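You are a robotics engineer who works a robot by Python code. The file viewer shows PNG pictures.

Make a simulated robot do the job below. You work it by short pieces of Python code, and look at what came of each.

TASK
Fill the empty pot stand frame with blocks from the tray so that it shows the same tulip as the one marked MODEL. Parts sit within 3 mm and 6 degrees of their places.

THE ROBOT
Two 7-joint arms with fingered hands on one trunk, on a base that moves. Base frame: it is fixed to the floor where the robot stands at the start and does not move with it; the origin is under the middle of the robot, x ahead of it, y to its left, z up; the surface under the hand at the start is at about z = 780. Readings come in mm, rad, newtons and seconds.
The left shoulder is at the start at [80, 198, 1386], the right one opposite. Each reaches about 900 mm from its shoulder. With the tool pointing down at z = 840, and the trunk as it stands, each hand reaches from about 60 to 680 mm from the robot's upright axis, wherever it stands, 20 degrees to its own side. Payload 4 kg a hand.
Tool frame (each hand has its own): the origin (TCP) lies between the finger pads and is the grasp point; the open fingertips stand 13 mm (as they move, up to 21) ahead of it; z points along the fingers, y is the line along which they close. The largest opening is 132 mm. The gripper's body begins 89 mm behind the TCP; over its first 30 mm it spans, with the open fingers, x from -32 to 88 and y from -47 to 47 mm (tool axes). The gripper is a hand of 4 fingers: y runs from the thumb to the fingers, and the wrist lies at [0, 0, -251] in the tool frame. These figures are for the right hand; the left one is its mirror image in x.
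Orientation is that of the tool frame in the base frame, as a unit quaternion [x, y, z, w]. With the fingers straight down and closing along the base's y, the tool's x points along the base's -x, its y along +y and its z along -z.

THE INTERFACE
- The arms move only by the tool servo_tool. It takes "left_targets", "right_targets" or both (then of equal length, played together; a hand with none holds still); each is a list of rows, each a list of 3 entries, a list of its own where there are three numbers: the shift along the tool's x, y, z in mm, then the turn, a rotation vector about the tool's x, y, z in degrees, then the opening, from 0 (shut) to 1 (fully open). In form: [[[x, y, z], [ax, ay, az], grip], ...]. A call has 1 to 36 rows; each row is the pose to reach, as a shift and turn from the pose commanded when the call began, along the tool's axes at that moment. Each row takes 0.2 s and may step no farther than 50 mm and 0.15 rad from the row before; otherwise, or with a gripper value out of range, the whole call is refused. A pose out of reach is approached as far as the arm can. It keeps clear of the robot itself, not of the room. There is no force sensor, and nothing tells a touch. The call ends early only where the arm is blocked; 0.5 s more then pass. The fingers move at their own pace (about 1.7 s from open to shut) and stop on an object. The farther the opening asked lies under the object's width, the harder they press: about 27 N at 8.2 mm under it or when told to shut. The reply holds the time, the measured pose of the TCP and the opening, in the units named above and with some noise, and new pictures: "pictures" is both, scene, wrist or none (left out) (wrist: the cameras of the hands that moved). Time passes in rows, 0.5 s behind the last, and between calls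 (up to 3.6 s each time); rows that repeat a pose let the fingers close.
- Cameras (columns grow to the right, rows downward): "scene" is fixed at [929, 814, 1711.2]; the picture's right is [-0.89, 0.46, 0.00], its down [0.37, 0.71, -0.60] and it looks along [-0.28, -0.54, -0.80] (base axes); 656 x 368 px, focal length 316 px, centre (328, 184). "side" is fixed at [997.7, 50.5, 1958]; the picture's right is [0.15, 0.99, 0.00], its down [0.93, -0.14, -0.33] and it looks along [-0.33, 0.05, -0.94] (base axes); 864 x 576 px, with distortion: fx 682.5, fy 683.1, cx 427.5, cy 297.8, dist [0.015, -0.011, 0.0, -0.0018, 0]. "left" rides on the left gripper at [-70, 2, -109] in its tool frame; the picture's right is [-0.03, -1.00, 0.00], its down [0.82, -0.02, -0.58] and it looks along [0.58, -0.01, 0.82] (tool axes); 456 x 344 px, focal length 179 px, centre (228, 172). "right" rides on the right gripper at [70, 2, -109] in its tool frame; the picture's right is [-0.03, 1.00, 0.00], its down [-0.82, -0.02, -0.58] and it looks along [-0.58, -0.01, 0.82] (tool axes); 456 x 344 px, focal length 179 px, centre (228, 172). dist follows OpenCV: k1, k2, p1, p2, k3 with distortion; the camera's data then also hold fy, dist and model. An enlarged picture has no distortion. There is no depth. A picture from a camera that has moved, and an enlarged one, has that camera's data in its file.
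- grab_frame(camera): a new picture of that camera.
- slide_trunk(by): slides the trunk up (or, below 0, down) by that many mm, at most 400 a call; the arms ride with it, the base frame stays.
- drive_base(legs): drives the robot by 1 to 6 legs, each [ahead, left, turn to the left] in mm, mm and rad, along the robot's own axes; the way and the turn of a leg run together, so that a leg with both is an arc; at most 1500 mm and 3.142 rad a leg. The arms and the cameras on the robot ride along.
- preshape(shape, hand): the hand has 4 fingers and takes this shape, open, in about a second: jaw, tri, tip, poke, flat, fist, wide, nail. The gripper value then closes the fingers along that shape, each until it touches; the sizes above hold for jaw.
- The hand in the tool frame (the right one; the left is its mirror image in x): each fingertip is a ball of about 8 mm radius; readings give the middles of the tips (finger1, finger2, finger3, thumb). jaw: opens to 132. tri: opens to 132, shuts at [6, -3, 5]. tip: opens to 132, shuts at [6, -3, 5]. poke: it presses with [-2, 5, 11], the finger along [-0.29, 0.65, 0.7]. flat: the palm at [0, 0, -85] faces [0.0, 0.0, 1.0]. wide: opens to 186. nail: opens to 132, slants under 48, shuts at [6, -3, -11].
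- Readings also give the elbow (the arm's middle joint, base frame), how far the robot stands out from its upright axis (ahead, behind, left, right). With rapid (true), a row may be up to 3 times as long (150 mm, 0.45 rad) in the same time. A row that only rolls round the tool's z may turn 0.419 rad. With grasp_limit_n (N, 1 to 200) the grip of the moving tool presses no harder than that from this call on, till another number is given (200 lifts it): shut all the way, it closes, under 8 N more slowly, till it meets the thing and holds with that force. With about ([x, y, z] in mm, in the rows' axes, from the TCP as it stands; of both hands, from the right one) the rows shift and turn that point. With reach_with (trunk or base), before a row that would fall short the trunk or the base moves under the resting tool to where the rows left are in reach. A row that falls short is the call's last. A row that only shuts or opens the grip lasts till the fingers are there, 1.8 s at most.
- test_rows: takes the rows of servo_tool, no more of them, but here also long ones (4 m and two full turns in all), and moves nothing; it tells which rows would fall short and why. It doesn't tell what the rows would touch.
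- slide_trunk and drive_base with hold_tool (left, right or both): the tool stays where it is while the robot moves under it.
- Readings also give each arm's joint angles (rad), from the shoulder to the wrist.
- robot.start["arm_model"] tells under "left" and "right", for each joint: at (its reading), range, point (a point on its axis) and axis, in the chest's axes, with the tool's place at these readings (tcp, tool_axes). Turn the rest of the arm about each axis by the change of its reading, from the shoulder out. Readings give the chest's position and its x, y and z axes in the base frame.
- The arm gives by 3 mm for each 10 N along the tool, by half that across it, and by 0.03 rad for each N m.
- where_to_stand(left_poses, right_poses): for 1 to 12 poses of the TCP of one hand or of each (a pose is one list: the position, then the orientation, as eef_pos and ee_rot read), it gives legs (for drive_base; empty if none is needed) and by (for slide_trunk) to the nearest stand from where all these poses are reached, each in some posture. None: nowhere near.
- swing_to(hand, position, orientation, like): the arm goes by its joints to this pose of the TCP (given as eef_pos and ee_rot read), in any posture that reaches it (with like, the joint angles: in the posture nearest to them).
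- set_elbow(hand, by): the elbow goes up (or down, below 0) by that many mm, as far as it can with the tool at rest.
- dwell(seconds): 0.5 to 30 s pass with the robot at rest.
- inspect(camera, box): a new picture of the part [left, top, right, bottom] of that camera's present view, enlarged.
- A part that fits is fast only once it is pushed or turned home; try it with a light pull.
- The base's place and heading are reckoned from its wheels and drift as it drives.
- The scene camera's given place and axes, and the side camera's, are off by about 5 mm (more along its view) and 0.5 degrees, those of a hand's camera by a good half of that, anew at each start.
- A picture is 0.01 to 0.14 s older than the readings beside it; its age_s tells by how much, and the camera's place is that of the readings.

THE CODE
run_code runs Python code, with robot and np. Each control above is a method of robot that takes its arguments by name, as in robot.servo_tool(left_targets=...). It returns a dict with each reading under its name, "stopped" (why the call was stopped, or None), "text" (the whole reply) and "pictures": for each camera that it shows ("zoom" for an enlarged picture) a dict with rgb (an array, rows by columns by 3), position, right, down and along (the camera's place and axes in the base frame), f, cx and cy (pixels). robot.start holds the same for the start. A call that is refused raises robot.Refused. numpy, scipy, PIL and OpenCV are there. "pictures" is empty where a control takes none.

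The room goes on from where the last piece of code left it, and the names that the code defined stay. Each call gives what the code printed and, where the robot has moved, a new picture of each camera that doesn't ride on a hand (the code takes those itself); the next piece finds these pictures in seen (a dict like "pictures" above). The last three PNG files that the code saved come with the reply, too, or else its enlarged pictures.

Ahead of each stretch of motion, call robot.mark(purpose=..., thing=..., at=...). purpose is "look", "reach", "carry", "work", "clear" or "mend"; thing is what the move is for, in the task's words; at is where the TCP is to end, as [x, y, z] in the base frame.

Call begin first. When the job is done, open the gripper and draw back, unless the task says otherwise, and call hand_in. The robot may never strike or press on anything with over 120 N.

Request:
begin()

```text
The code runs in /workdir/runs/start0.
time: 0.0
left_eef_pos: [359.3, 146.5, 1034.3]
left_ee_rot: [0.0, 1.0, 0.0, 0.001]
left_width: 132.1
left_shape: jaw
left_fingertips: [[-17.7, 73.6, 5.5], [18.3, 74.1, 4.3], [18.3, -74.8, 4.7], [-18.3, -73.8, 4.2]]
left_joint angles: [-0.183, -0.934, 1.592, 1.398, 1.868, 2.84, -2.663]
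left_elbow: [75.7, 195.5, 1176.9]
right_eef_pos: [487.5, -264.5, 1035.1]
right_ee_rot: [0.0, 1.0, 0.0, 0.001]
right_width: 132.1
right_shape: jaw
right_fingertips: [[16.5, 74.1, 5.5], [-18.7, 73.9, 4.4], [-17.9, -73.4, 5.0], [17.6, -74.0, 5.0]]
right_joint angles: [0.166, -0.23, 1.304, 0.988, 1.847, 2.861, 0.11]
right_elbow: [206.0, -218.6, 1177.1]
trunk travel left (down, up): [-796.0, 44.0]
robot x, y, heading: [1.1, -0.1, 0.001]
stands out: [539.0, 275.0, 284.0, 349.0]
chest position: [1.1, -0.3, 1386.2]
chest axes: [[1.0, 0.0, -0.0015], [0.0, 1.0, 0.0002], [0.0015, -0.0002, 1.0]]
at 0 s; pictures: scene, side
```

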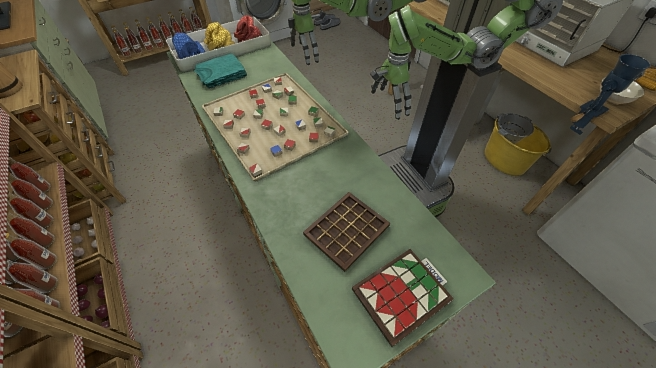

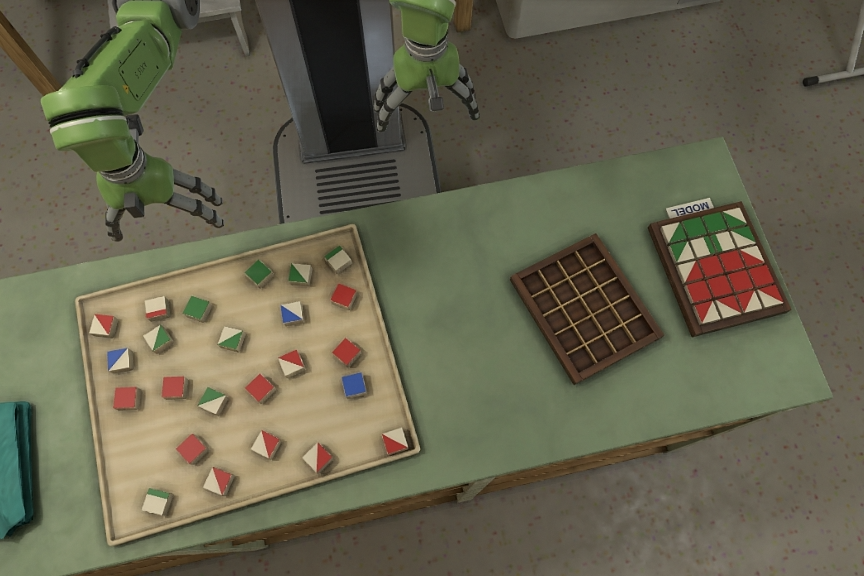

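```python
import numpy as np, cv2
from PIL import Image
print(robot.start.keys())
print(robot.start['arm_model'])
for k,v in robot.start['pictures'].items():
    print(k,{a:b for a,b in v.items() if a!='rgb'})
z1=robot.inspect(camera='side',box=[640,185,800,345])
z2=robot.inspect(camera='side',box=[500,225,670,395])
z3=robot.inspect(camera='side',box=[70,215,430,555])
for z in (z1,z2,z3):
    p=z['pictures']['zoom']; print(p['rgb'].shape,{a:b for a,b in p.items() if a!='rgb'})
print(z1['text'])
```

```text
dict_keys(['stopped', 'text', 'time', 'left_eef_pos', 'left_ee_rot', 'left_width', 'left_shape', 'left_fingertips', 'left_joint angles', 'left_elbow', 'right_eef_pos', 'right_ee_rot', 'right_width', 'right_shape', 'right_fingertips', 'right_joint angles', 'right_elbow', 'trunk travel left (down, up)', 'robot x, y, heading', 'stands out', 'chest position', 'chest axes', 'pictures', 'arm_model'])
{'left': {'at': [-0.18239, -0.9334, 1.59226, 1.39749, 1.8668, 2.83895, -2.6632], 'range': [[-1.8675, 1.8675], [-1.15192, 2.16421], [-0.45379, 1.65806], [0.03491, 2.56563], [-2.86234, 2.86234], [-2.86234, 2.86234], [-3.00197, 3.00197]], 'point': [[77.8, 197.9, 100.3], [78.0, 197.9, 0.2], [-54.6, 222.3, -99.9], [74.7, 198.5, -210.5], [176.1, 179.8, -196.6], [356.4, 146.5, -99.5], [356.6, 146.5, -169.5]], 'axis': [[-0.0015, 0.0002, 1.0], [-0.1814, -0.9834, 0.0], [-0.1814, -0.9834, 0.0], [-0.1814, -0.9834, 0.0], [-0.8691, 0.1604, -0.4679], [-0.77, 0.3989, 0.498], [-0.0026, 0.0005, 1.0]], 'slides': [False, False, False, False, False, False, False], 'tcp': [357.1, 146.4, -350.9], 'tool_axes': [[-1.0, 0.0, -0.0026], [0.0, 1.0, -0.0005], [0.0026, -0.0005, -1.0]]}, 'right': {'at': [0.16528, -0.23056, 1.30446, 0.98733, 1.84673, 2.86059, 0.11048], 'range': [[-1.8675, 1.8675], [-1.15192, 2.16421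], [-0.45379, 1.65806], [0.03491, 2.56563], [-2.86234, 2.86234], [-2.86234, 2.86234], [-3.00197, 3.00197]], 'point': [[77.8, -197.2, 100.3], [78.0, -197.2, 0.3], [40.3, -190.9, -163.3], [203.0, -218.1, -211.4], [304.6, -235.0, -197.0], [485.0, -265.1, -99.0], [485.2, -265.1, -169.0]], 'axis': [[0.0015, -0.0002, -1.0], [-0.1646, -0.9864, 0.0], [-0.1646, -0.9864, 0.0], [-0.1646, -0.9864, 0.0], [0.8694, -0.1451, 0.4723], [0.8618, 0.0954, -0.4982], [0.0023, -0.0001, -1.0]], 'slides': [False, False, False, False, False, False, False], 'tcp': [485.6, -265.2, -350.4], 'tool_axes': [[-1.0, 0.0001, -0.0023], [0.0001, 1.0, -0.0001], [0.0023, -0.0001, -1.0]]}}
scene {'position': array([ 929. ,  814. , 1711.2]), 'right': array([-0.8883,  0.4592,  0.    ]), 'down': array([ 0.3658,  0.7075, -0.6047]), 'along': array([-0.2777, -0.5372, -0.7964]), 'f': 315.6, 'cx': 328.0, 'cy': 184.0, 'age_s': 0.143}
right {'position': array([ 419.9, -264.8, 1143.2]), 'right': array([2.520e-02, 9.997e-01, 8.000e-04]), 'down': array([ 0.8161, -0.0209,  0.5775]), 'along': array([ 0.5773, -0.0139, -0.8164]), 'f': 179.1, 'cx': 228.0, 'cy': 172.0, 'age_s': 0.109}
left {'position': array([ 429.3,  148.4, 1142.7]), 'right': array([ 2.430e-02, -9.997e-01, -2.000e-04]), 'down': array([-0.8157, -0.02  ,  0.5782]), 'along': array([-0.578 , -0.014 , -0.8159]), 'f': 179.1, 'cx': 228.0, 'cy': 172.0, 'age_s': 0.125}
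side {'position': array([ 997.7,   50.5, 1958. ]), 'right': array([0.1535, 0.9881, 0.    ]), 'down': array([ 0.9324, -0.1449, -0.3313]), 'along': array([-0.3273,  0.0509, -0.9435]), 'f': 682.5, 'cx': 427.5, 'cy': 297.8, 'fy': 683.1, 'dist': array([ 0.015 , -0.011 ,  0.    , -0.0018,  0.    ]), 'model': 'radial', 'age_s': 0.119}
(576, 864, 3) {'position': array([ 997.7,   50.5, 1958. ]), 'right': array([0.1535, 0.9881, 0.    ]), 'down': array([ 0.9324, -0.1449, -0.3313]), 'along': array([-0.3273,  0.0509, -0.9435]), 'f': 2459.9, 'cx': -622.1, 'cy': 406.0, 'age_s': 0.119}
(576, 864, 3) {'position': array([ 997.7,   50.5, 1958. ]), 'right': array([0.1535, 0.9881, 0.    ]), 'down': array([ 0.9324, -0.1449, -0.3313]), 'along': array([-0.3273,  0.0509, -0.9435]), 'f': 2315.2, 'cx': -102.5, 'cy': 246.6, 'age_s': 0.119}
(576, 864, 3) {'position': array([ 997.7,   50.5, 1958. ]), 'right': array([0.1535, 0.9881, 0.    ]), 'down': array([ 0.9324, -0.1449, -0.3313]), 'along': array([-0.3273,  0.0509, -0.9435]), 'f': 1159.0, 'cx': 731.3, 'cy': 140.4, 'age_s': 0.119}
3.60 times; it has an f, cx and cy of its own
at 0 s; pictures: 002_zoom.png, 003_zoom.png, 004_zoom.png
```

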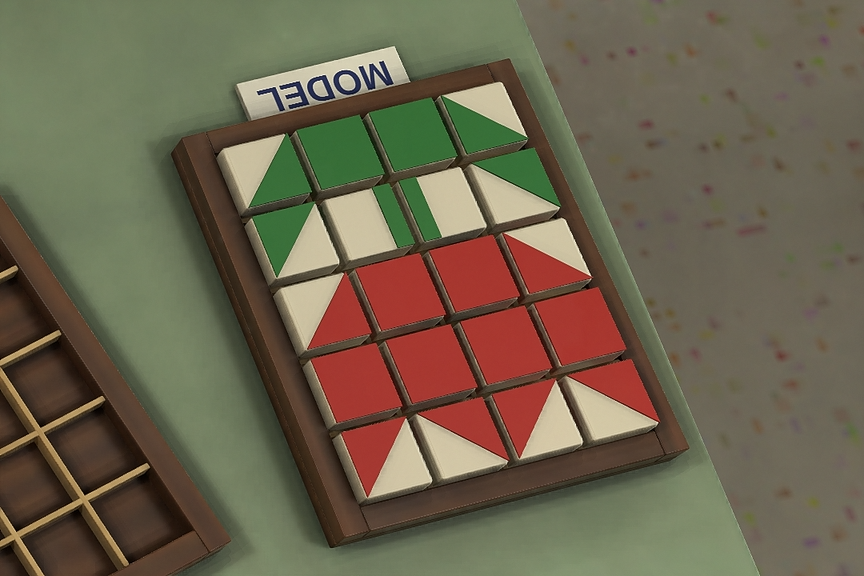

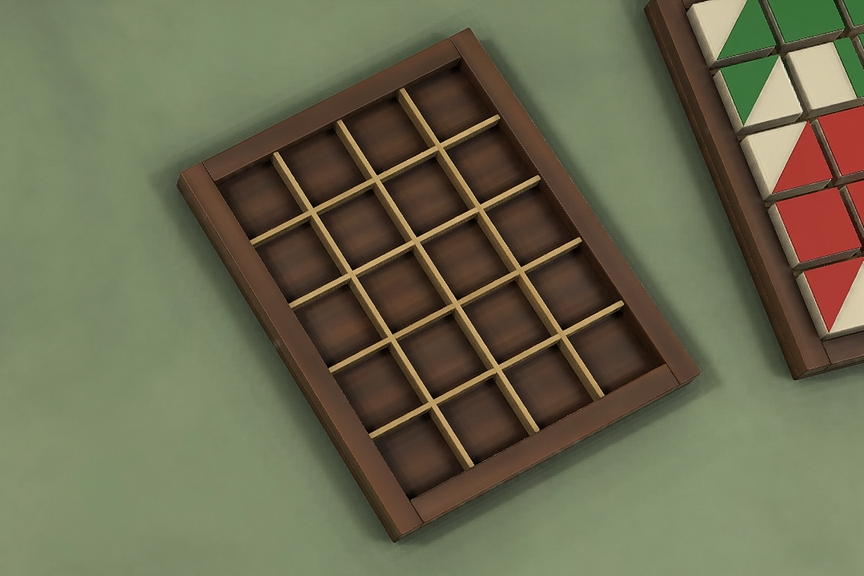

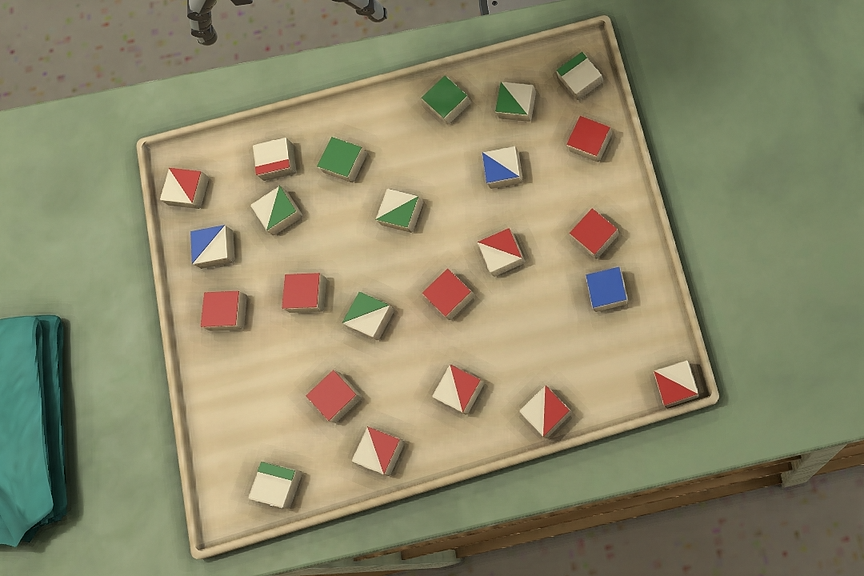

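```python
import pickle
Z={}
def zoom(cam,box,name=None):
    p=robot.inspect(camera=cam,box=box)['pictures']['zoom']
    if name: Z[name]=p
    return p
Z['s_model']=z1['pictures']['zoom'];Z['s_frame']=z2['pictures']['zoom'];Z['s_tray']=z3['pictures']['zoom']
zoom('scene',[295,185,400,280],'c_frame')
zoom('scene',[340,245,465,350],'c_model')
zoom('scene',[195,68,355,185],'c_tray')
for k in Z: print(k,Z[k]['rgb'].shape,Z[k]['f'],Z[k]['cx'],Z[k]['cy'])
```

```text
s_model (576, 864, 3) 2459.9 -622.1 406.0
s_frame (576, 864, 3) 2315.2 -102.5 246.6
s_tray (576, 864, 3) 1159.0 731.3 140.4
c_frame (368, 656, 3) 1222.4 252.5 -3.9
c_model (368, 656, 3) 1106.0 66.9 -213.8
c_tray (368, 656, 3) 992.6 494.7 364.9
at 0 s; pictures: 005_zoom.png, 006_zoom.png, 007_zoom.png
```

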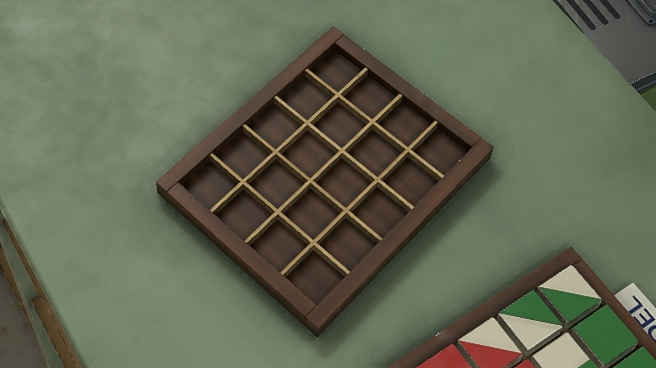

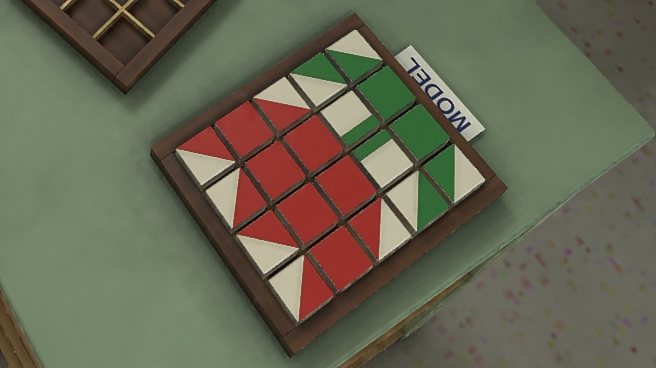

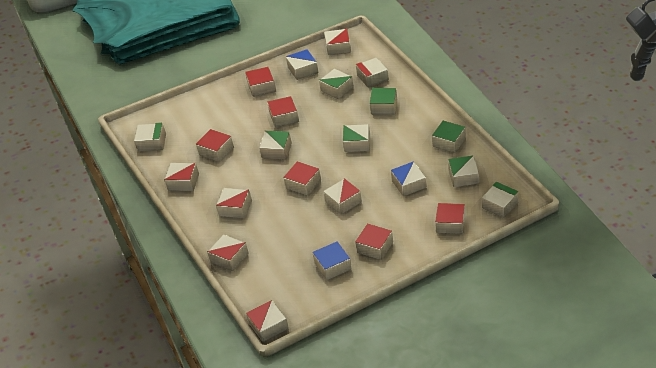

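```python
def ray(p,u,v):
    d=p['along']+p['right']*(u-p['cx'])/p['f']+p['down']*(v-p['cy'])/p.get('fy',p['f'])
    return np.array(p['position'],float),d/np.linalg.norm(d)
def onz(p,u,v,z):
    o,d=ray(p,u,v); return o+d*(z-o[2])/d[2]
def proj(p,X):
    X=np.asarray(X,float); d=X-p['position']
    w=d@p['along']
    return np.stack([p['cx']+p['f']*(d@p['right'])/w,p['cy']+p.get('fy',p['f'])*(d@p['down'])/w],-1)
def tri(obs):
    A=np.zeros((3,3));b=np.zeros(3);rs=[]
    for p,u,v in obs:
        o,d=ray(p,u,v);M=np.eye(3)-np.outer(d,d);A+=M;b+=M@o;rs.append((o,M))
    X=np.linalg.solve(A,b)
    return X,[np.linalg.norm(M@(X-o)) for o,M in rs]
np.set_printoptions(precision=2,suppress=True,linewidth=160)
for a,b in [((314,212),(340,96)),((440,147),(410,150)),((432,403),(244,181)),((560,335),(314,244))]:
    print('grid',tri([(Z['s_frame'],*a),(Z['c_frame'],*b)]))
for a,b in [((183,173),(334,27)),((470,29),(493,147)),((699,372),(318,329)),((400,535),(157,184))]:
    print('rim',tri([(Z['s_frame'],*a),(Z['c_frame'],*b)]))
for a,b in [((217,151),(357,30)),((504,83),(485,180)),((659,421),(297,322)),((359,500),(175,152))]:
    print('model',tri([(Z['s_model'],*a),(Z['c_model'],*b)]))
for a,b in [((183,185),(337,38)),((590,135),(450,213)),((606,287),(331,257)),((273,483),(149,133)),((676,383),(266,317)),((447,292),(302,174))]:
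    print('blk',tri([(Z['s_tray'],*a),(Z['c_tray'],*b)]))
zoom('side',[510,230,654,326],'a');zoom('side',[540,295,684,391],'b'); zoom('side',[290,380,434,476],'c')
```

```text
grid (array([603.21, 335.56, 802.9 ]), [np.float64(8.079362584316097), np.float64(8.07936258431617)])
grid (array([577.58, 410.32, 803.75]), [np.float64(7.941760125987996), np.float64(7.941760125988219)])
grid (array([716.41, 372.48, 804.95]), [np.float64(7.847845069903269), np.float64(7.847845069903325)])
grid (array([690.78, 447.95, 801.92]), [np.float64(7.1014755686107085), np.float64(7.10147556861058)])
rim (array([572.07, 270.36, 806.17]), [np.float64(7.833533935096186), np.float64(7.833533935096212)])
rim (array([514.29, 441.57, 807.12]), [np.float64(7.304646434850637), np.float64(7.304646434850515)])
rim (array([722.89, 512.88, 805.19]), [np.float64(6.4623211932748115), np.float64(6.4623211932746765)])
rim (array([781.45, 340.74, 803.23]), [np.float64(7.59432640599942), np.float64(7.594326405999442)])
model (array([520.18, 561.4 , 809.53]), [np.float64(7.530967344766864), np.float64(7.530967344766828)])
model (array([509.12, 715.04, 816.53]), [np.float64(6.759958148632557), np.float64(6.759958148632526)])
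model (array([700.38, 732.86, 816.76]), [np.float64(5.447566114915796), np.float64(5.447566114916)])
model (array([714.23, 580.02, 807.36]), [np.float64(5.972908048423313), np.float64(5.972908048423432)])
blk (array([ 549.8 , -458.48,  807.08]), [np.float64(9.129720025388826), np.float64(9.12972002538865)])
blk (array([563.44, -32.98, 813.87]), [np.float64(8.170768769820764), np.float64(8.17076876982094)])
blk (array([726.06, -36.17, 808.98]), [np.float64(7.955331506455437), np.float64(7.955331506455314)])
blk (array([ 864.27, -372.47,  808.63]), [np.float64(9.350707146375038), np.float64(9.350707146375205)])
blk (array([831.1 ,  20.17, 810.38]), [np.float64(8.51478938135213), np.float64(8.51478938135203)])
blk (array([ 705.5 , -194.79,  809.28]), [np.float64(9.075971850233634), np.float64(9.075971850233243)])
at 0 s; pictures: 008_zoom.png, 009_zoom.png, 010_zoom.png
```

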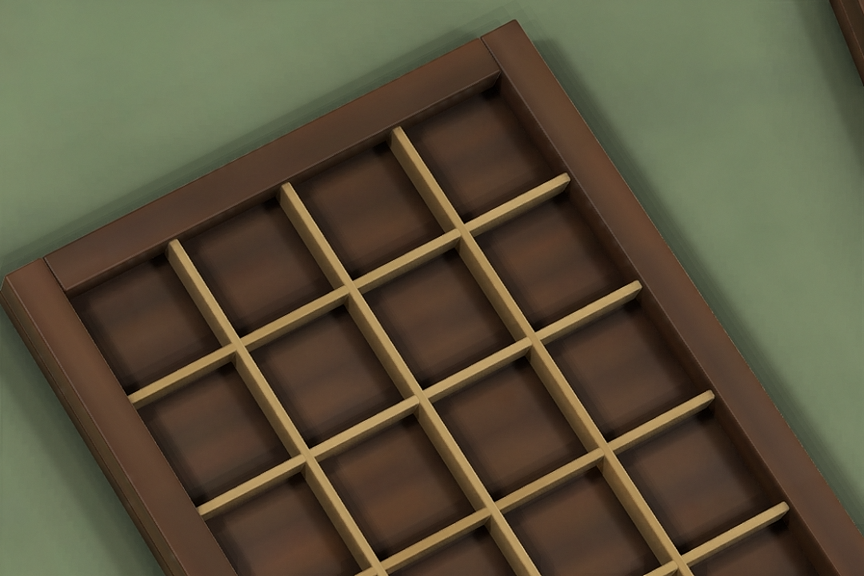

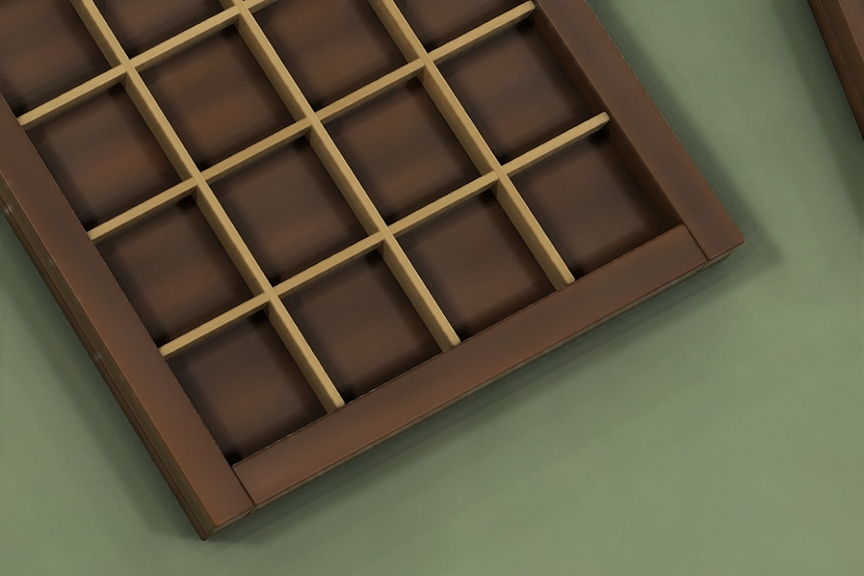

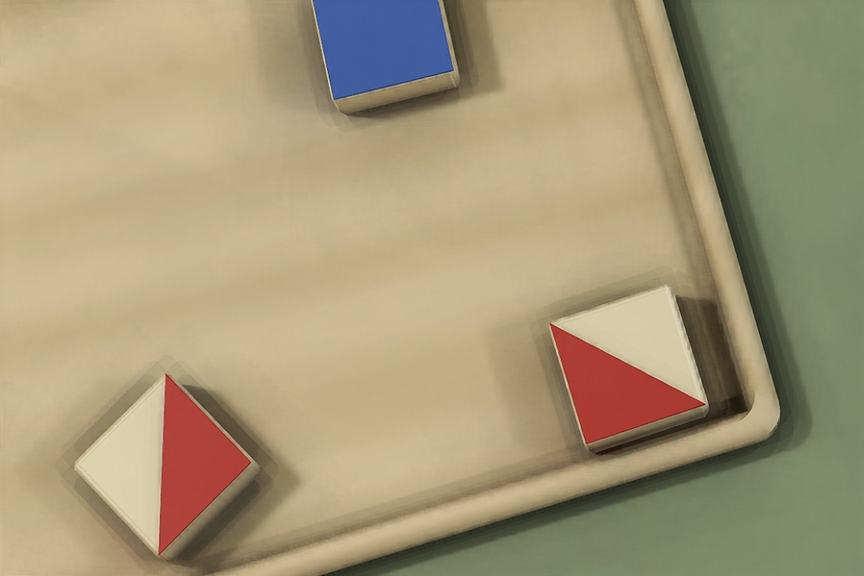

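```python
def save(img,name,s=1):
    if isinstance(img,dict): img=img['rgb']
    if s!=1: img=cv2.resize(img,None,fx=s,fy=s,interpolation=cv2.INTER_CUBIC)
    Image.fromarray(np.asarray(img,np.uint8)).save(name+'.png')
L0=robot.grab_frame(camera='left')['pictures']['left'];R0=robot.grab_frame(camera='right')['pictures']['right']
save(np.hstack([L0['rgb'],R0['rgb']]),'hands',1.6)
a=zoom('side',[85,130,245,250],'s_rh');b=zoom('side',[350,20,510,140],'s_lh')
save(np.hstack([a['rgb'],b['rgb']]),'h2')
c=zoom('scene',[280,0,440,130],'c_h');save(c,'h3',1.5)
S=robot.start['pictures']['side']
for uv in [(0,280),(724,137),(832,397),(100,572),(300,160),(420,115)]:
    print(uv,onz(S,*uv,780))
print(onz(S,360,215,250))
```

```text
(0, 280) [ 433.51 -660.49  780.  ]
(724, 137) [344.26 750.45 780.  ]
(832, 397) [877.81 781.67 780.  ]
(100, 572) [ 968.5 -476.3  780. ]
(300, 160) [266.62 -89.87 780.  ]
(420, 115) [200.51 159.11 780.  ]
[136.46  -4.82 250.  ]
at 0 s; pictures: hands.png, h2.png, h3.png
```

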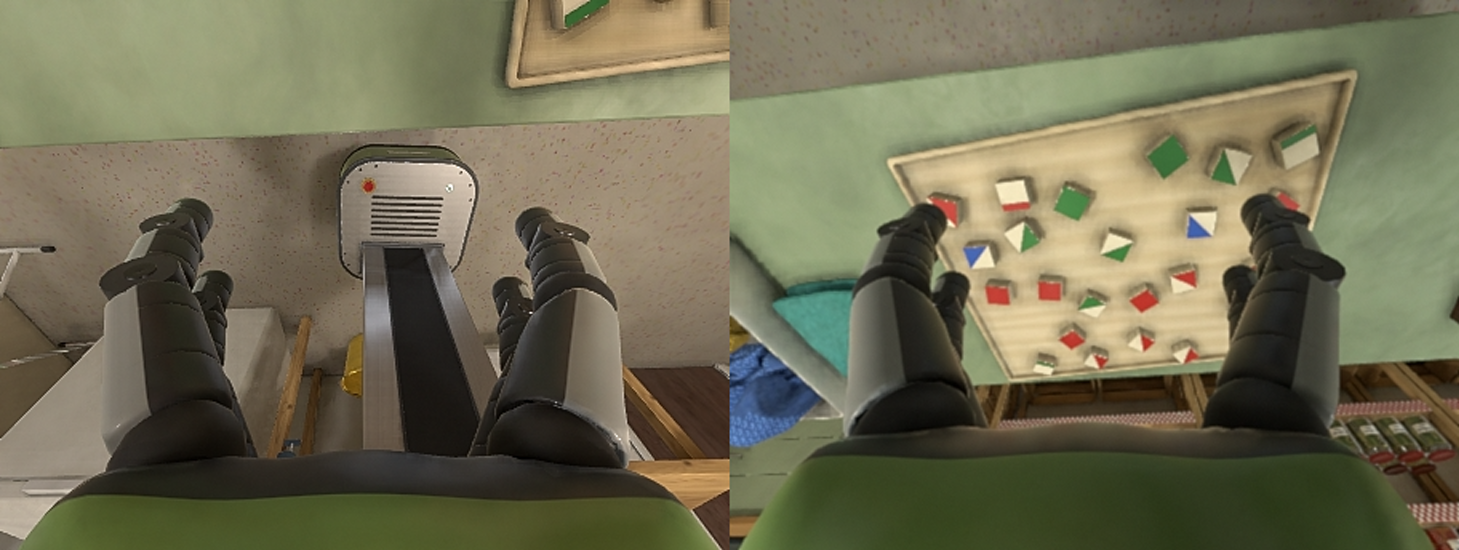

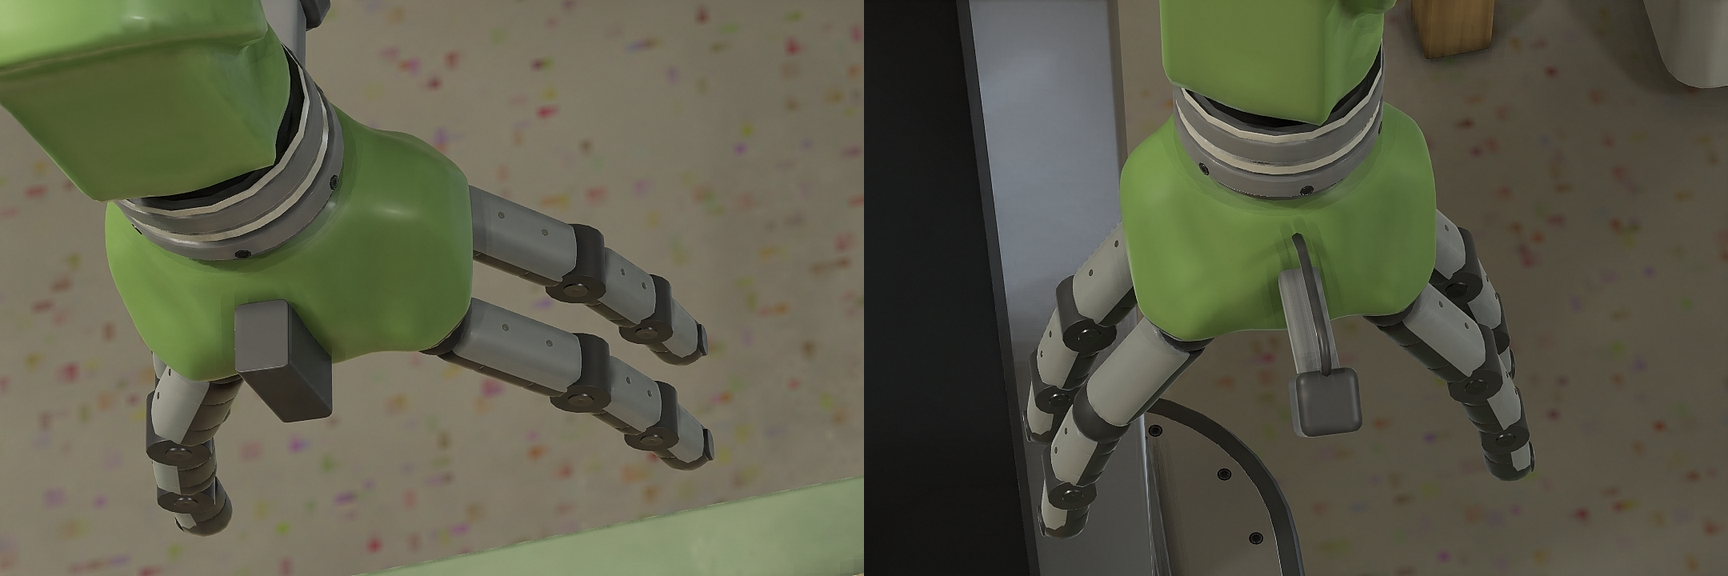

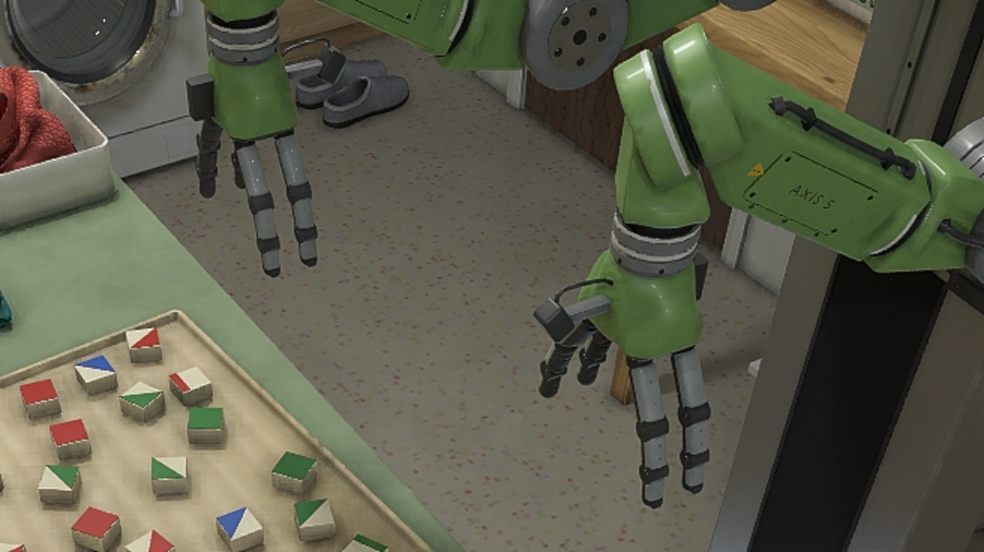

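```python
zoom('scene',[235,150,300,186],'d');zoom('scene',[370,305,440,348],'e'); zoom('side',[650,250,794,346],'f')
for k in 'def': print(Z[k]['f'],Z[k]['cx'],Z[k]['cy'])
```

```text
3184.8 938.6 345.5
2700.7 -331.0 -1035.5
4100.7 -1337.3 286.7
at 0 s; pictures: 016_zoom.png, 017_zoom.png, 018_zoom.png
```

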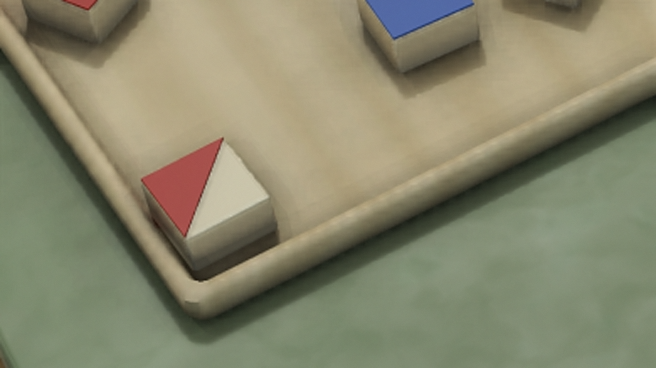

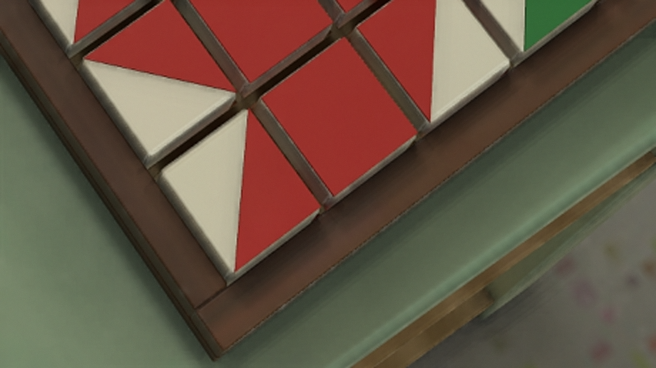

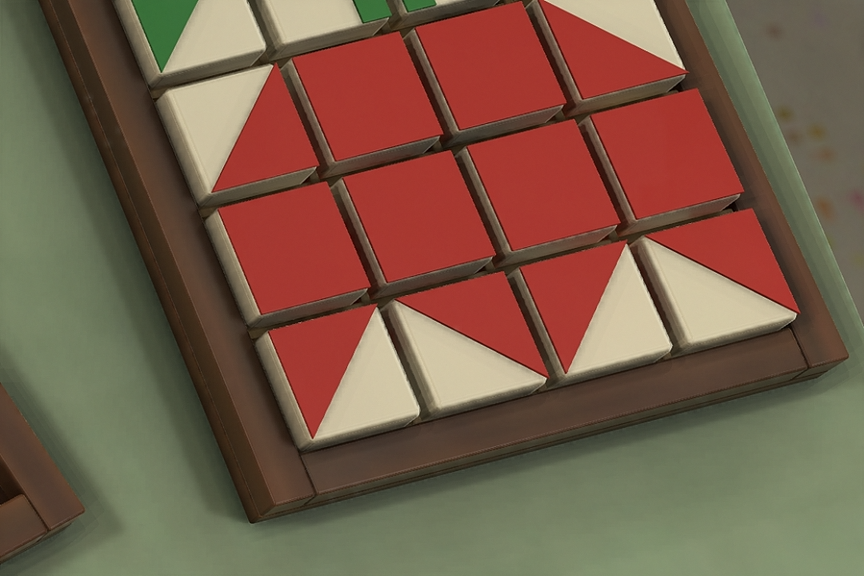

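```python
from scipy import ndimage as ndi
from scipy.optimize import least_squares
from scipy.spatial.transform import Rotation as Rot
def colscore(rgb,col):
    a=rgb.astype(np.float32)+4; s=a.sum(2)
    r,g,b=a[...,0]/s,a[...,1]/s,a[...,2]/s
    if col=='R': return (r-g)-0.24
    if col=='G': return (g-r)-0.15
    if col=='B': return (b-r)-0.13
def line_fit(P):
    for it in range(3):
        c=P.mean(0);n=np.linalg.svd(P-c)[2][1];r=(P-c)@n
        k=np.abs(r)<max(2.0*r.std(),0.25)
        if k.sum()<4 or k.all(): break
        P=P[k]
    return c,n,r.std()
def polys(p,cols='RGB',minarea=150):
    out=[];rgb=p['rgb'];H,W=rgb.shape[:2]
    for col in cols:
        sc=cv2.GaussianBlur(colscore(rgb,col),(0,0),0.7)
        m=((sc>0)&(rgb.max(2)>45)).astype(np.uint8)
        m=cv2.morphologyEx(m,cv2.MORPH_OPEN,np.ones((3,3),np.uint8))
        cs,_=cv2.findContours(m,cv2.RETR_EXTERNAL,cv2.CHAIN_APPROX_NONE)
        for c in cs:
            A=cv2.contourArea(c)
            if A<minarea: continue
            x,y,w,h=cv2.boundingRect(c)
            if x<3 or y<3 or x+w>W-3 or y+h>H-3: continue
            hull=cv2.convexHull(c)
            if A<0.88*cv2.contourArea(hull): continue
            At,T=cv2.minEnclosingTriangle(hull.astype(np.float32))
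            if A/At>0.8: V=T.reshape(3,2).astype(float)
            else:
                V=None
                for e in np.linspace(0.01,0.08,15):
                    ap=cv2.approxPolyDP(hull,e*cv2.arcLength(hull,True),True)
                    if len(ap)==4: V=ap.reshape(4,2).astype(float);break
                if V is None: continue
            ok=True
            for it in range(2):
                Ls=[];n=len(V);cen=V.mean(0)
                for i in range(n):
                    a,b=V[i],V[(i+1)%n];L=np.linalg.norm(b-a);t=(b-a)/L;nn=np.array([-t[1],t[0]])
                    if nn@(a-cen)<0: nn=-nn
                    ss=np.linspace(0.15,0.85,max(8,int(L*0.5)))*L; oo=np.arange(-5,5.01,0.25)
                    G=a+ss[:,None,None]*t+oo[None,:,None]*nn
                    v=ndi.map_coordinates(sc,[G[...,1],G[...,0]],order=1,mode='nearest')
                    P=[]
                    for j in range(len(ss)):
                        hi=np.median(v[j,:5]);lo=v[j,20:].min();th=(hi+lo)/2
                        if hi-lo<0.06: continue
                        k=np.where((v[j,:-1]>th)&(v[j,1:]<=th))[0]
                        if len(k)==0: continue
                        k=k[0];o=oo[k]+0.25*(v[j,k]-th)/(v[j,k]-v[j,k+1]);P.append(a+ss[j]*t+o*nn)
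                    if len(P)<4: ok=False;break
                    Ls.append(line_fit(np.array(P)))
                if not ok: break
                try: V=np.array([np.linalg.solve(np.array([Ls[i-1][1],Ls[i][1]]),[Ls[i-1][1]@Ls[i-1][0],Ls[i][1]@Ls[i][0]]) for i in range(n)])
                except Exception: ok=False;break
            if ok: out.append(dict(col=col,V=V+0.5,rms=max(l[2] for l in Ls),area=A))
    return out
def norm_xy(p,V): return np.stack([(V[...,0]-p['cx'])/p['f'],(V[...,1]-p['cy'])/p.get('fy',p['f'])],-1)
def camR(p):
    R=np.array([p['right'],p['down'],p['along']],float).T
    U,_,Vt=np.linalg.svd(R);return U@Vt
def back(pos,R,xy,z):
    d=np.concatenate([xy,np.ones(xy.shape[:-1]+(1,))],-1)@R.T
    return pos+d*((z-pos[2])/d[...,2])[...,None]
def tiles(cam,x0,y0,x1,y1,w,h,ov):
    out=[]
    for y in np.linspace(y0,y1-h,int(np.ceil((y1-y0-h)/(h-ov)))+1):
        for x in np.linspace(x0,x1-w,int(np.ceil((x1-x0-w)/(w-ov)))+1):
            out.append(zoom(cam,[int(x),int(y),int(x)+w,int(y)+h]))
    return out
def collect(ts,z,minarea=300):
    D=[]
    for p in ts:
        for q in polys(p,minarea=minarea):
            xy=norm_xy(p,q['V']);X=back(p['position'],camR(p),xy,z)
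            q.update(xy=xy,X=X,c=X.mean(0),f=p['f'])
            if not any(np.linalg.norm(q['c']-d['c'])<5 for d in D): D.append(q)
    return D
Ts=tiles('side',80,235,420,530,144,96,36)+tiles('side',650,200,794,336,144,96,36)
Ds=collect(Ts,805)
print(len(Ts),len(Ds))
for d in Ds: print(d['col'],len(d['V']),d['c'][:2],np.linalg.norm(d['X']-np.roll(d['X'],1,0),axis=1),round(d['rms'],2))
save(Ts[0],'t')
```

```text
17 42
R 4 [ 553.32 -366.26] [35.09  9.6  35.15  9.62] 0.06
G 4 [ 552.66 -296.39] [34.84 35.04 34.87 35.08] 0.07
G 3 [ 518.86 -116.31] [34.83 49.12 34.63] 0.08
G 4 [ 501.63 -182.83] [34.86 34.98 34.47 35.  ] 0.19
B 3 [ 592.91 -135.35] [49.39 34.86 34.93] 0.04
R 4 [569.48 -35.74] [34.85 34.87 34.91 34.95] 0.09
G 4 [484.92 -44.05] [34.7   9.54 34.68  9.56] 0.09
R 3 [ 554.72 -454.16] [35.2  49.75 35.19] 0.06
G 3 [ 600.52 -358.79] [49.69 35.17 35.12] 0.08
B 3 [ 621.53 -438.64] [50.06 35.4  35.38] 0.08
R 3 [ 671.16 -135.4 ] [34.98 49.51 34.97] 0.05
G 3 [ 624.99 -236.88] [34.92 49.47 34.98] 0.07
R 4 [673.5  -42.52] [34.8  34.92 34.8  35.  ] 0.06
R 4 [ 695.83 -421.77] [35.28 35.05 35.3  35.04] 0.09
R 4 [ 689.73 -340.94] [35.19 34.99 35.23 35.03] 0.09
R 4 [ 713.9  -195.96] [34.85 35.05 34.88 35.13] 0.09
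B 4 [733.47 -36.37] [34.85 34.97 34.85 34.92] 0.04
R 4 [ 798.75 -315.06] [35.07 35.19 35.06 35.25] 0.08
R 3 [ 809.29 -185.45] [35.01 49.49 35.02] 0.06
R 3 [ 846.73 -102.29] [34.9  49.4  34.97] 0.11
R 3 [844.97  15.35] [49.16 34.74 34.78] 0.07
R 3 [ 855.67 -266.96] [35.17 49.74 35.16] 0.07
R 4 [652.1  677.16] [37.23 35.09 37.08 35.6 ] 0.35
R 4 [648.22 716.13] [35.49 35.12 35.45 35.45] 0.38
R 3 [625.89 599.66] [48.21 38.18 34.34] 0.67
R 4 [616.21 632.94] [35.78 35.28 37.34 35.67] 1.03
R 4 [612.29 672.26] [36.6  35.25 34.38 35.68] 1.2
R 3 [614.81 706.73] [35.29 49.95 35.21] 0.07
G 3 [575.26 581.99] [49.51 35.08 35.14] 0.21
G 4 [575.3  640.96] [34.94  9.76 35.2   9.75] 0.16
G 4 [573.91 655.42] [34.93  9.59 35.11  9.64] 0.08
G 3 [562.46 713.19] [35.55 35.65 50.46] 0.11
G 3 [545.98 590.94] [34.96 49.44 35.32] 0.19
G 4 [536.66 624.94] [36.4  35.04 36.83 35.04] 0.66
G 4 [532.69 664.76] [36.92 34.99 36.33 35.  ] 0.6
G 3 [535.19 698.69] [49.95 35.07 35.3 ] 0.09
R 3 [694.97 594.07] [49.42 34.96 35.47] 0.23
R 3 [690.02 646.03] [36.64 50.77 35.69] 0.36
R 3 [687.08 673.78] [35.41 49.45 35.02] 0.22
R 3 [682.11 725.46] [35.64 35.78 50.78] 0.19
R 4 [660.09 597.17] [34.76 35.31 38.34 35.54] 1.12
R 4 [656.14 636.75] [35.7  35.17 36.44 35.56] 0.44
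at 0 s; pictures: t.png
```

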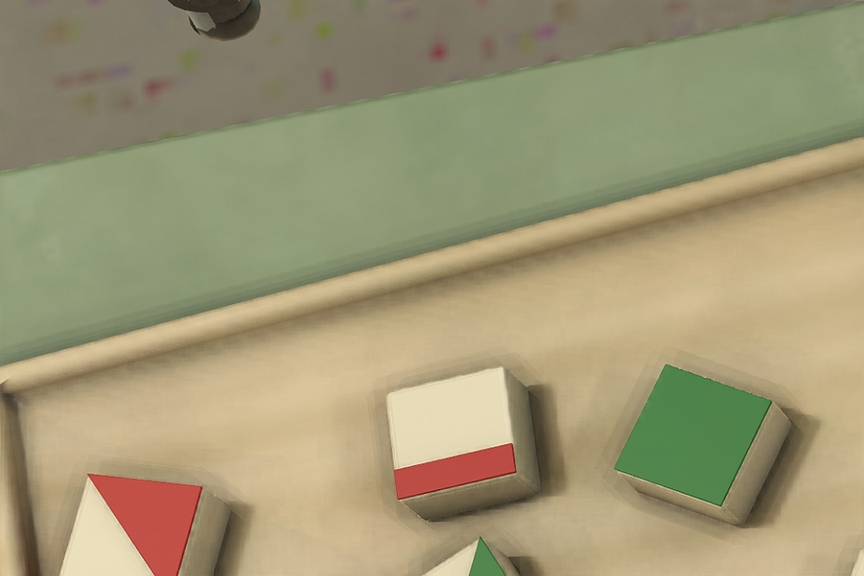

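```python
def colscore(rgb,col):
    a=rgb.astype(np.float32)+4; s=a.sum(2)
    r,g,b=a[...,0]/s,a[...,1]/s,a[...,2]/s
    if col=='R': return (r-g)-0.22
    if col=='G': return (g-r)-0.11
    if col=='B': return (b-r)-0.13
Ds=collect(Ts,805)
Tc=tiles('scene',205,72,345,180,109,61,22)+tiles('scene',350,248,459,345,109,61,22)
Dc=collect(Tc,805,150)
Tr=tiles('right',110,75,375,240,114,86,40)
Dr=collect(Tr,805,200)
print(len(Ds),len(Dc),len(Dr))
for D in (Dc,Dr):
  print()
  for d in D:
    j=np.argmin([np.linalg.norm(d['c']-e['c']) for e in Ds])
    print(d['col'],len(d['V']),d['c'][:2],(d['c']-Ds[j]['c'])[:2],np.linalg.norm(d['X']-np.roll(d['X'],1,0),axis=1),round(d['rms'],2))
save(Tr[5],'t')
```

```text
44 44 18

R 3 [ 652.6 -143. ] [-18.56  -7.6 ] [49.61 35.17 34.9 ] 0.06
R 3 [ 837.09 -275.05] [-18.58  -8.09] [35.23 50.46 35.63] 0.07
R 4 [ 695.16 -203.96] [-18.74  -8.  ] [35.34 35.14 35.37 35.17] 0.06
R 4 [ 779.52 -323.15] [-19.23  -8.09] [35.17 35.26 34.93 35.14] 0.06
R 4 [ 670.02 -349.  ] [-19.71  -8.06] [34.72 35.44 34.51 35.36] 0.11
R 4 [ 675.68 -429.85] [-20.15  -8.08] [34.67 35.36 34.47 35.39] 0.07
R 4 [ 532.76 -374.36] [-20.56  -8.1 ] [35.34  8.98 35.68  9.31] 0.18
R 3 [ 533.92 -462.2 ] [-20.8   -8.04] [34.82 49.67 35.13] 0.09
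G 3 [ 696.18 -287.66] [-19.47  -8.33] [34.58 48.98 35.14] 0.14
G 3 [ 605.65 -244.59] [-19.34  -7.72] [48.95 34.63 34.86] 0.09
G 4 [ 843.08 -377.78] [-19.57  -7.97] [ 8.94 35.52  9.09 35.1 ] 0.08
G 4 [ 532.49 -304.48] [-20.16  -8.1 ] [34.76 35.02 34.47 36.16] 0.13
G 3 [ 580.1  -366.81] [-20.42  -8.02] [50.24 34.85 35.36] 0.11
B 3 [ 573.94 -143.44] [-18.97  -8.1 ] [34.92 49.68 35.02] 0.06
B 3 [ 601.03 -447.07] [-20.5   -8.43] [35.28 49.84 34.91] 0.12
G 4 [465.75 -51.58] [-19.18  -7.53] [34.62  9.31 35.    9.43] 0.17
G 3 [ 499.35 -124.25] [-19.52  -7.94] [34.45 34.63 48.92] 0.08
G 4 [ 481.85 -190.73] [-19.8   -7.88] [34.87 34.49 35.26 34.63] 0.06
R 3 [ 828.85 -110.42] [-17.89  -8.13] [35.41 35.65 50.24] 0.08
R 4 [655.48 -50.24] [-18.02  -7.71] [35.55 34.95 35.52 35.13] 0.07
R 3 [ 791.03 -193.54] [-18.26  -8.09] [50.34 35.41 35.52] 0.09
B 4 [715.67 -44.21] [-17.8   -7.84] [34.95 35.44 35.12 35.62] 0.05
R 4 [550.91 -43.23] [-18.57  -7.49] [35.57 34.54 35.56 35.05] 0.09
R 3 [827.92   7.08] [-17.05  -8.26] [35.1  49.7  35.13] 0.07
R 4 [598.14 665.62] [-14.13  -6.82] [35.44 34.74 35.62 34.72] 0.12
R 4 [642.07 628.38] [-14.06  -8.37] [35.28 35.98 36.09 37.1 ] 0.22
R 3 [680.59 586.4 ] [-14.38  -7.67] [35.57 50.94 36.29] 0.15
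R 4 [602.09 624.66] [-14.11  -8.39] [35.29 35.76 35.34 37.23] 0.33
R 4 [645.98 588.84] [-14.12  -8.3 ] [35.45 35.67 35.27 35.63] 0.11
R 3 [611.25 591.73] [-14.61  -8.  ] [35.02 49.43 34.93] 0.1
G 3 [520.71 692.64] [-14.48  -6.05] [34.59 34.8  49.2 ] 0.09
G 4 [559.27 648.74] [-14.63  -6.68] [ 9.37 35.26  9.38 35.22] 0.09
G 4 [560.63 634.4 ] [-14.66  -6.56] [35.26  9.3  35.25  9.27] 0.07
G 4 [517.81 657.86] [-14.89  -6.91] [35.37 35.02 35.26 35.18] 0.13
G 4 [521.59 617.72] [-15.07  -7.19] [35.35 35.34 35.46 35.1 ] 0.17
G 3 [560.25 575.01] [-15.01  -6.98] [35.19 35.47 50.06] 0.1
G 3 [530.86 584.18] [-15.11  -6.76] [49.47 34.8  35.01] 0.11
R 3 [668.11 718.22] [-13.99  -7.25] [35.14 49.74 35.4 ] 0.11
R 4 [634.6  709.47] [-13.62  -6.66] [35.28 34.63 35.4  34.65] 0.11
R 3 [672.89 666.95] [-14.19  -6.83] [34.99 49.74 35.18] 0.13
R 3 [601.1  700.49] [-13.71  -6.24] [34.56 34.49 48.94] 0.1
R 4 [638.38 669.47] [-13.72  -7.69] [35.52 34.74 35.27 34.68] 0.14
R 3 [675.6  638.12] [-14.42  -7.91] [35.54 35.37 50.05] 0.16
G 3 [547.83 707.12] [12.64  8.43] [49.24 34.93 34.93] 0.1

R 4 [ 552.78 -364.81] [-0.54  1.44] [ 9.05 34.15  8.98 34.41] 0.04
G 3 [ 599.32 -356.9 ] [-1.2   1.89] [33.64 47.42 33.43] 0.06
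G 4 [ 551.63 -295.82] [-1.02  0.57] [34.15 34.08 34.13 33.95] 0.12
G 3 [ 517.02 -117.71] [-1.84 -1.4 ] [47.75 33.67 33.73] 0.09
G 4 [ 500.38 -183.8 ] [-1.27 -0.95] [33.94 34.13 34.01 34.05] 0.06
B 3 [ 590.79 -136.02] [-2.11 -0.68] [33.9  33.75 47.89] 0.05
R 4 [555.21 -30.92] [-14.28   4.82] [30.72  5.87 37.1  12.21] 1.45
G 4 [482.66 -46.08] [-2.27 -2.03] [34.6   9.14 34.63  8.98] 0.06
R 4 [ 694.3 -418.6] [-1.54  3.17] [34.16 34.08 34.25 33.88] 0.09
R 4 [ 687.93 -338.77] [-1.8   2.16] [34.27 34.21 34.21 33.75] 0.09
B 3 [ 620.46 -435.95] [-1.07  2.69] [47.62 33.84 33.79] 0.08
R 4 [ 711.35 -195.04] [-2.54  0.92] [34.02 34.11 33.96 34.12] 0.04
G 3 [ 713.15 -277.53] [-2.5  1.8] [33.11 33.03 46.74] 0.07
G 3 [ 623.31 -236.29] [-1.68  0.59] [33.54 47.62 33.27] 0.1
R 3 [ 668.49 -135.24] [-2.67  0.15] [33.58 47.51 33.6 ] 0.11
R 4 [ 796.08 -312.38] [-2.67  2.68] [34.   34.07 33.82 33.9 ] 0.05
R 3 [ 806.04 -183.64] [-3.26  1.81] [33.39 47.01 33.05] 0.07
R 3 [ 843.55 -100.6 ] [-3.18  1.69] [47.31 33.23 34.54] 0.09
at 0 s; pictures: t.png
```

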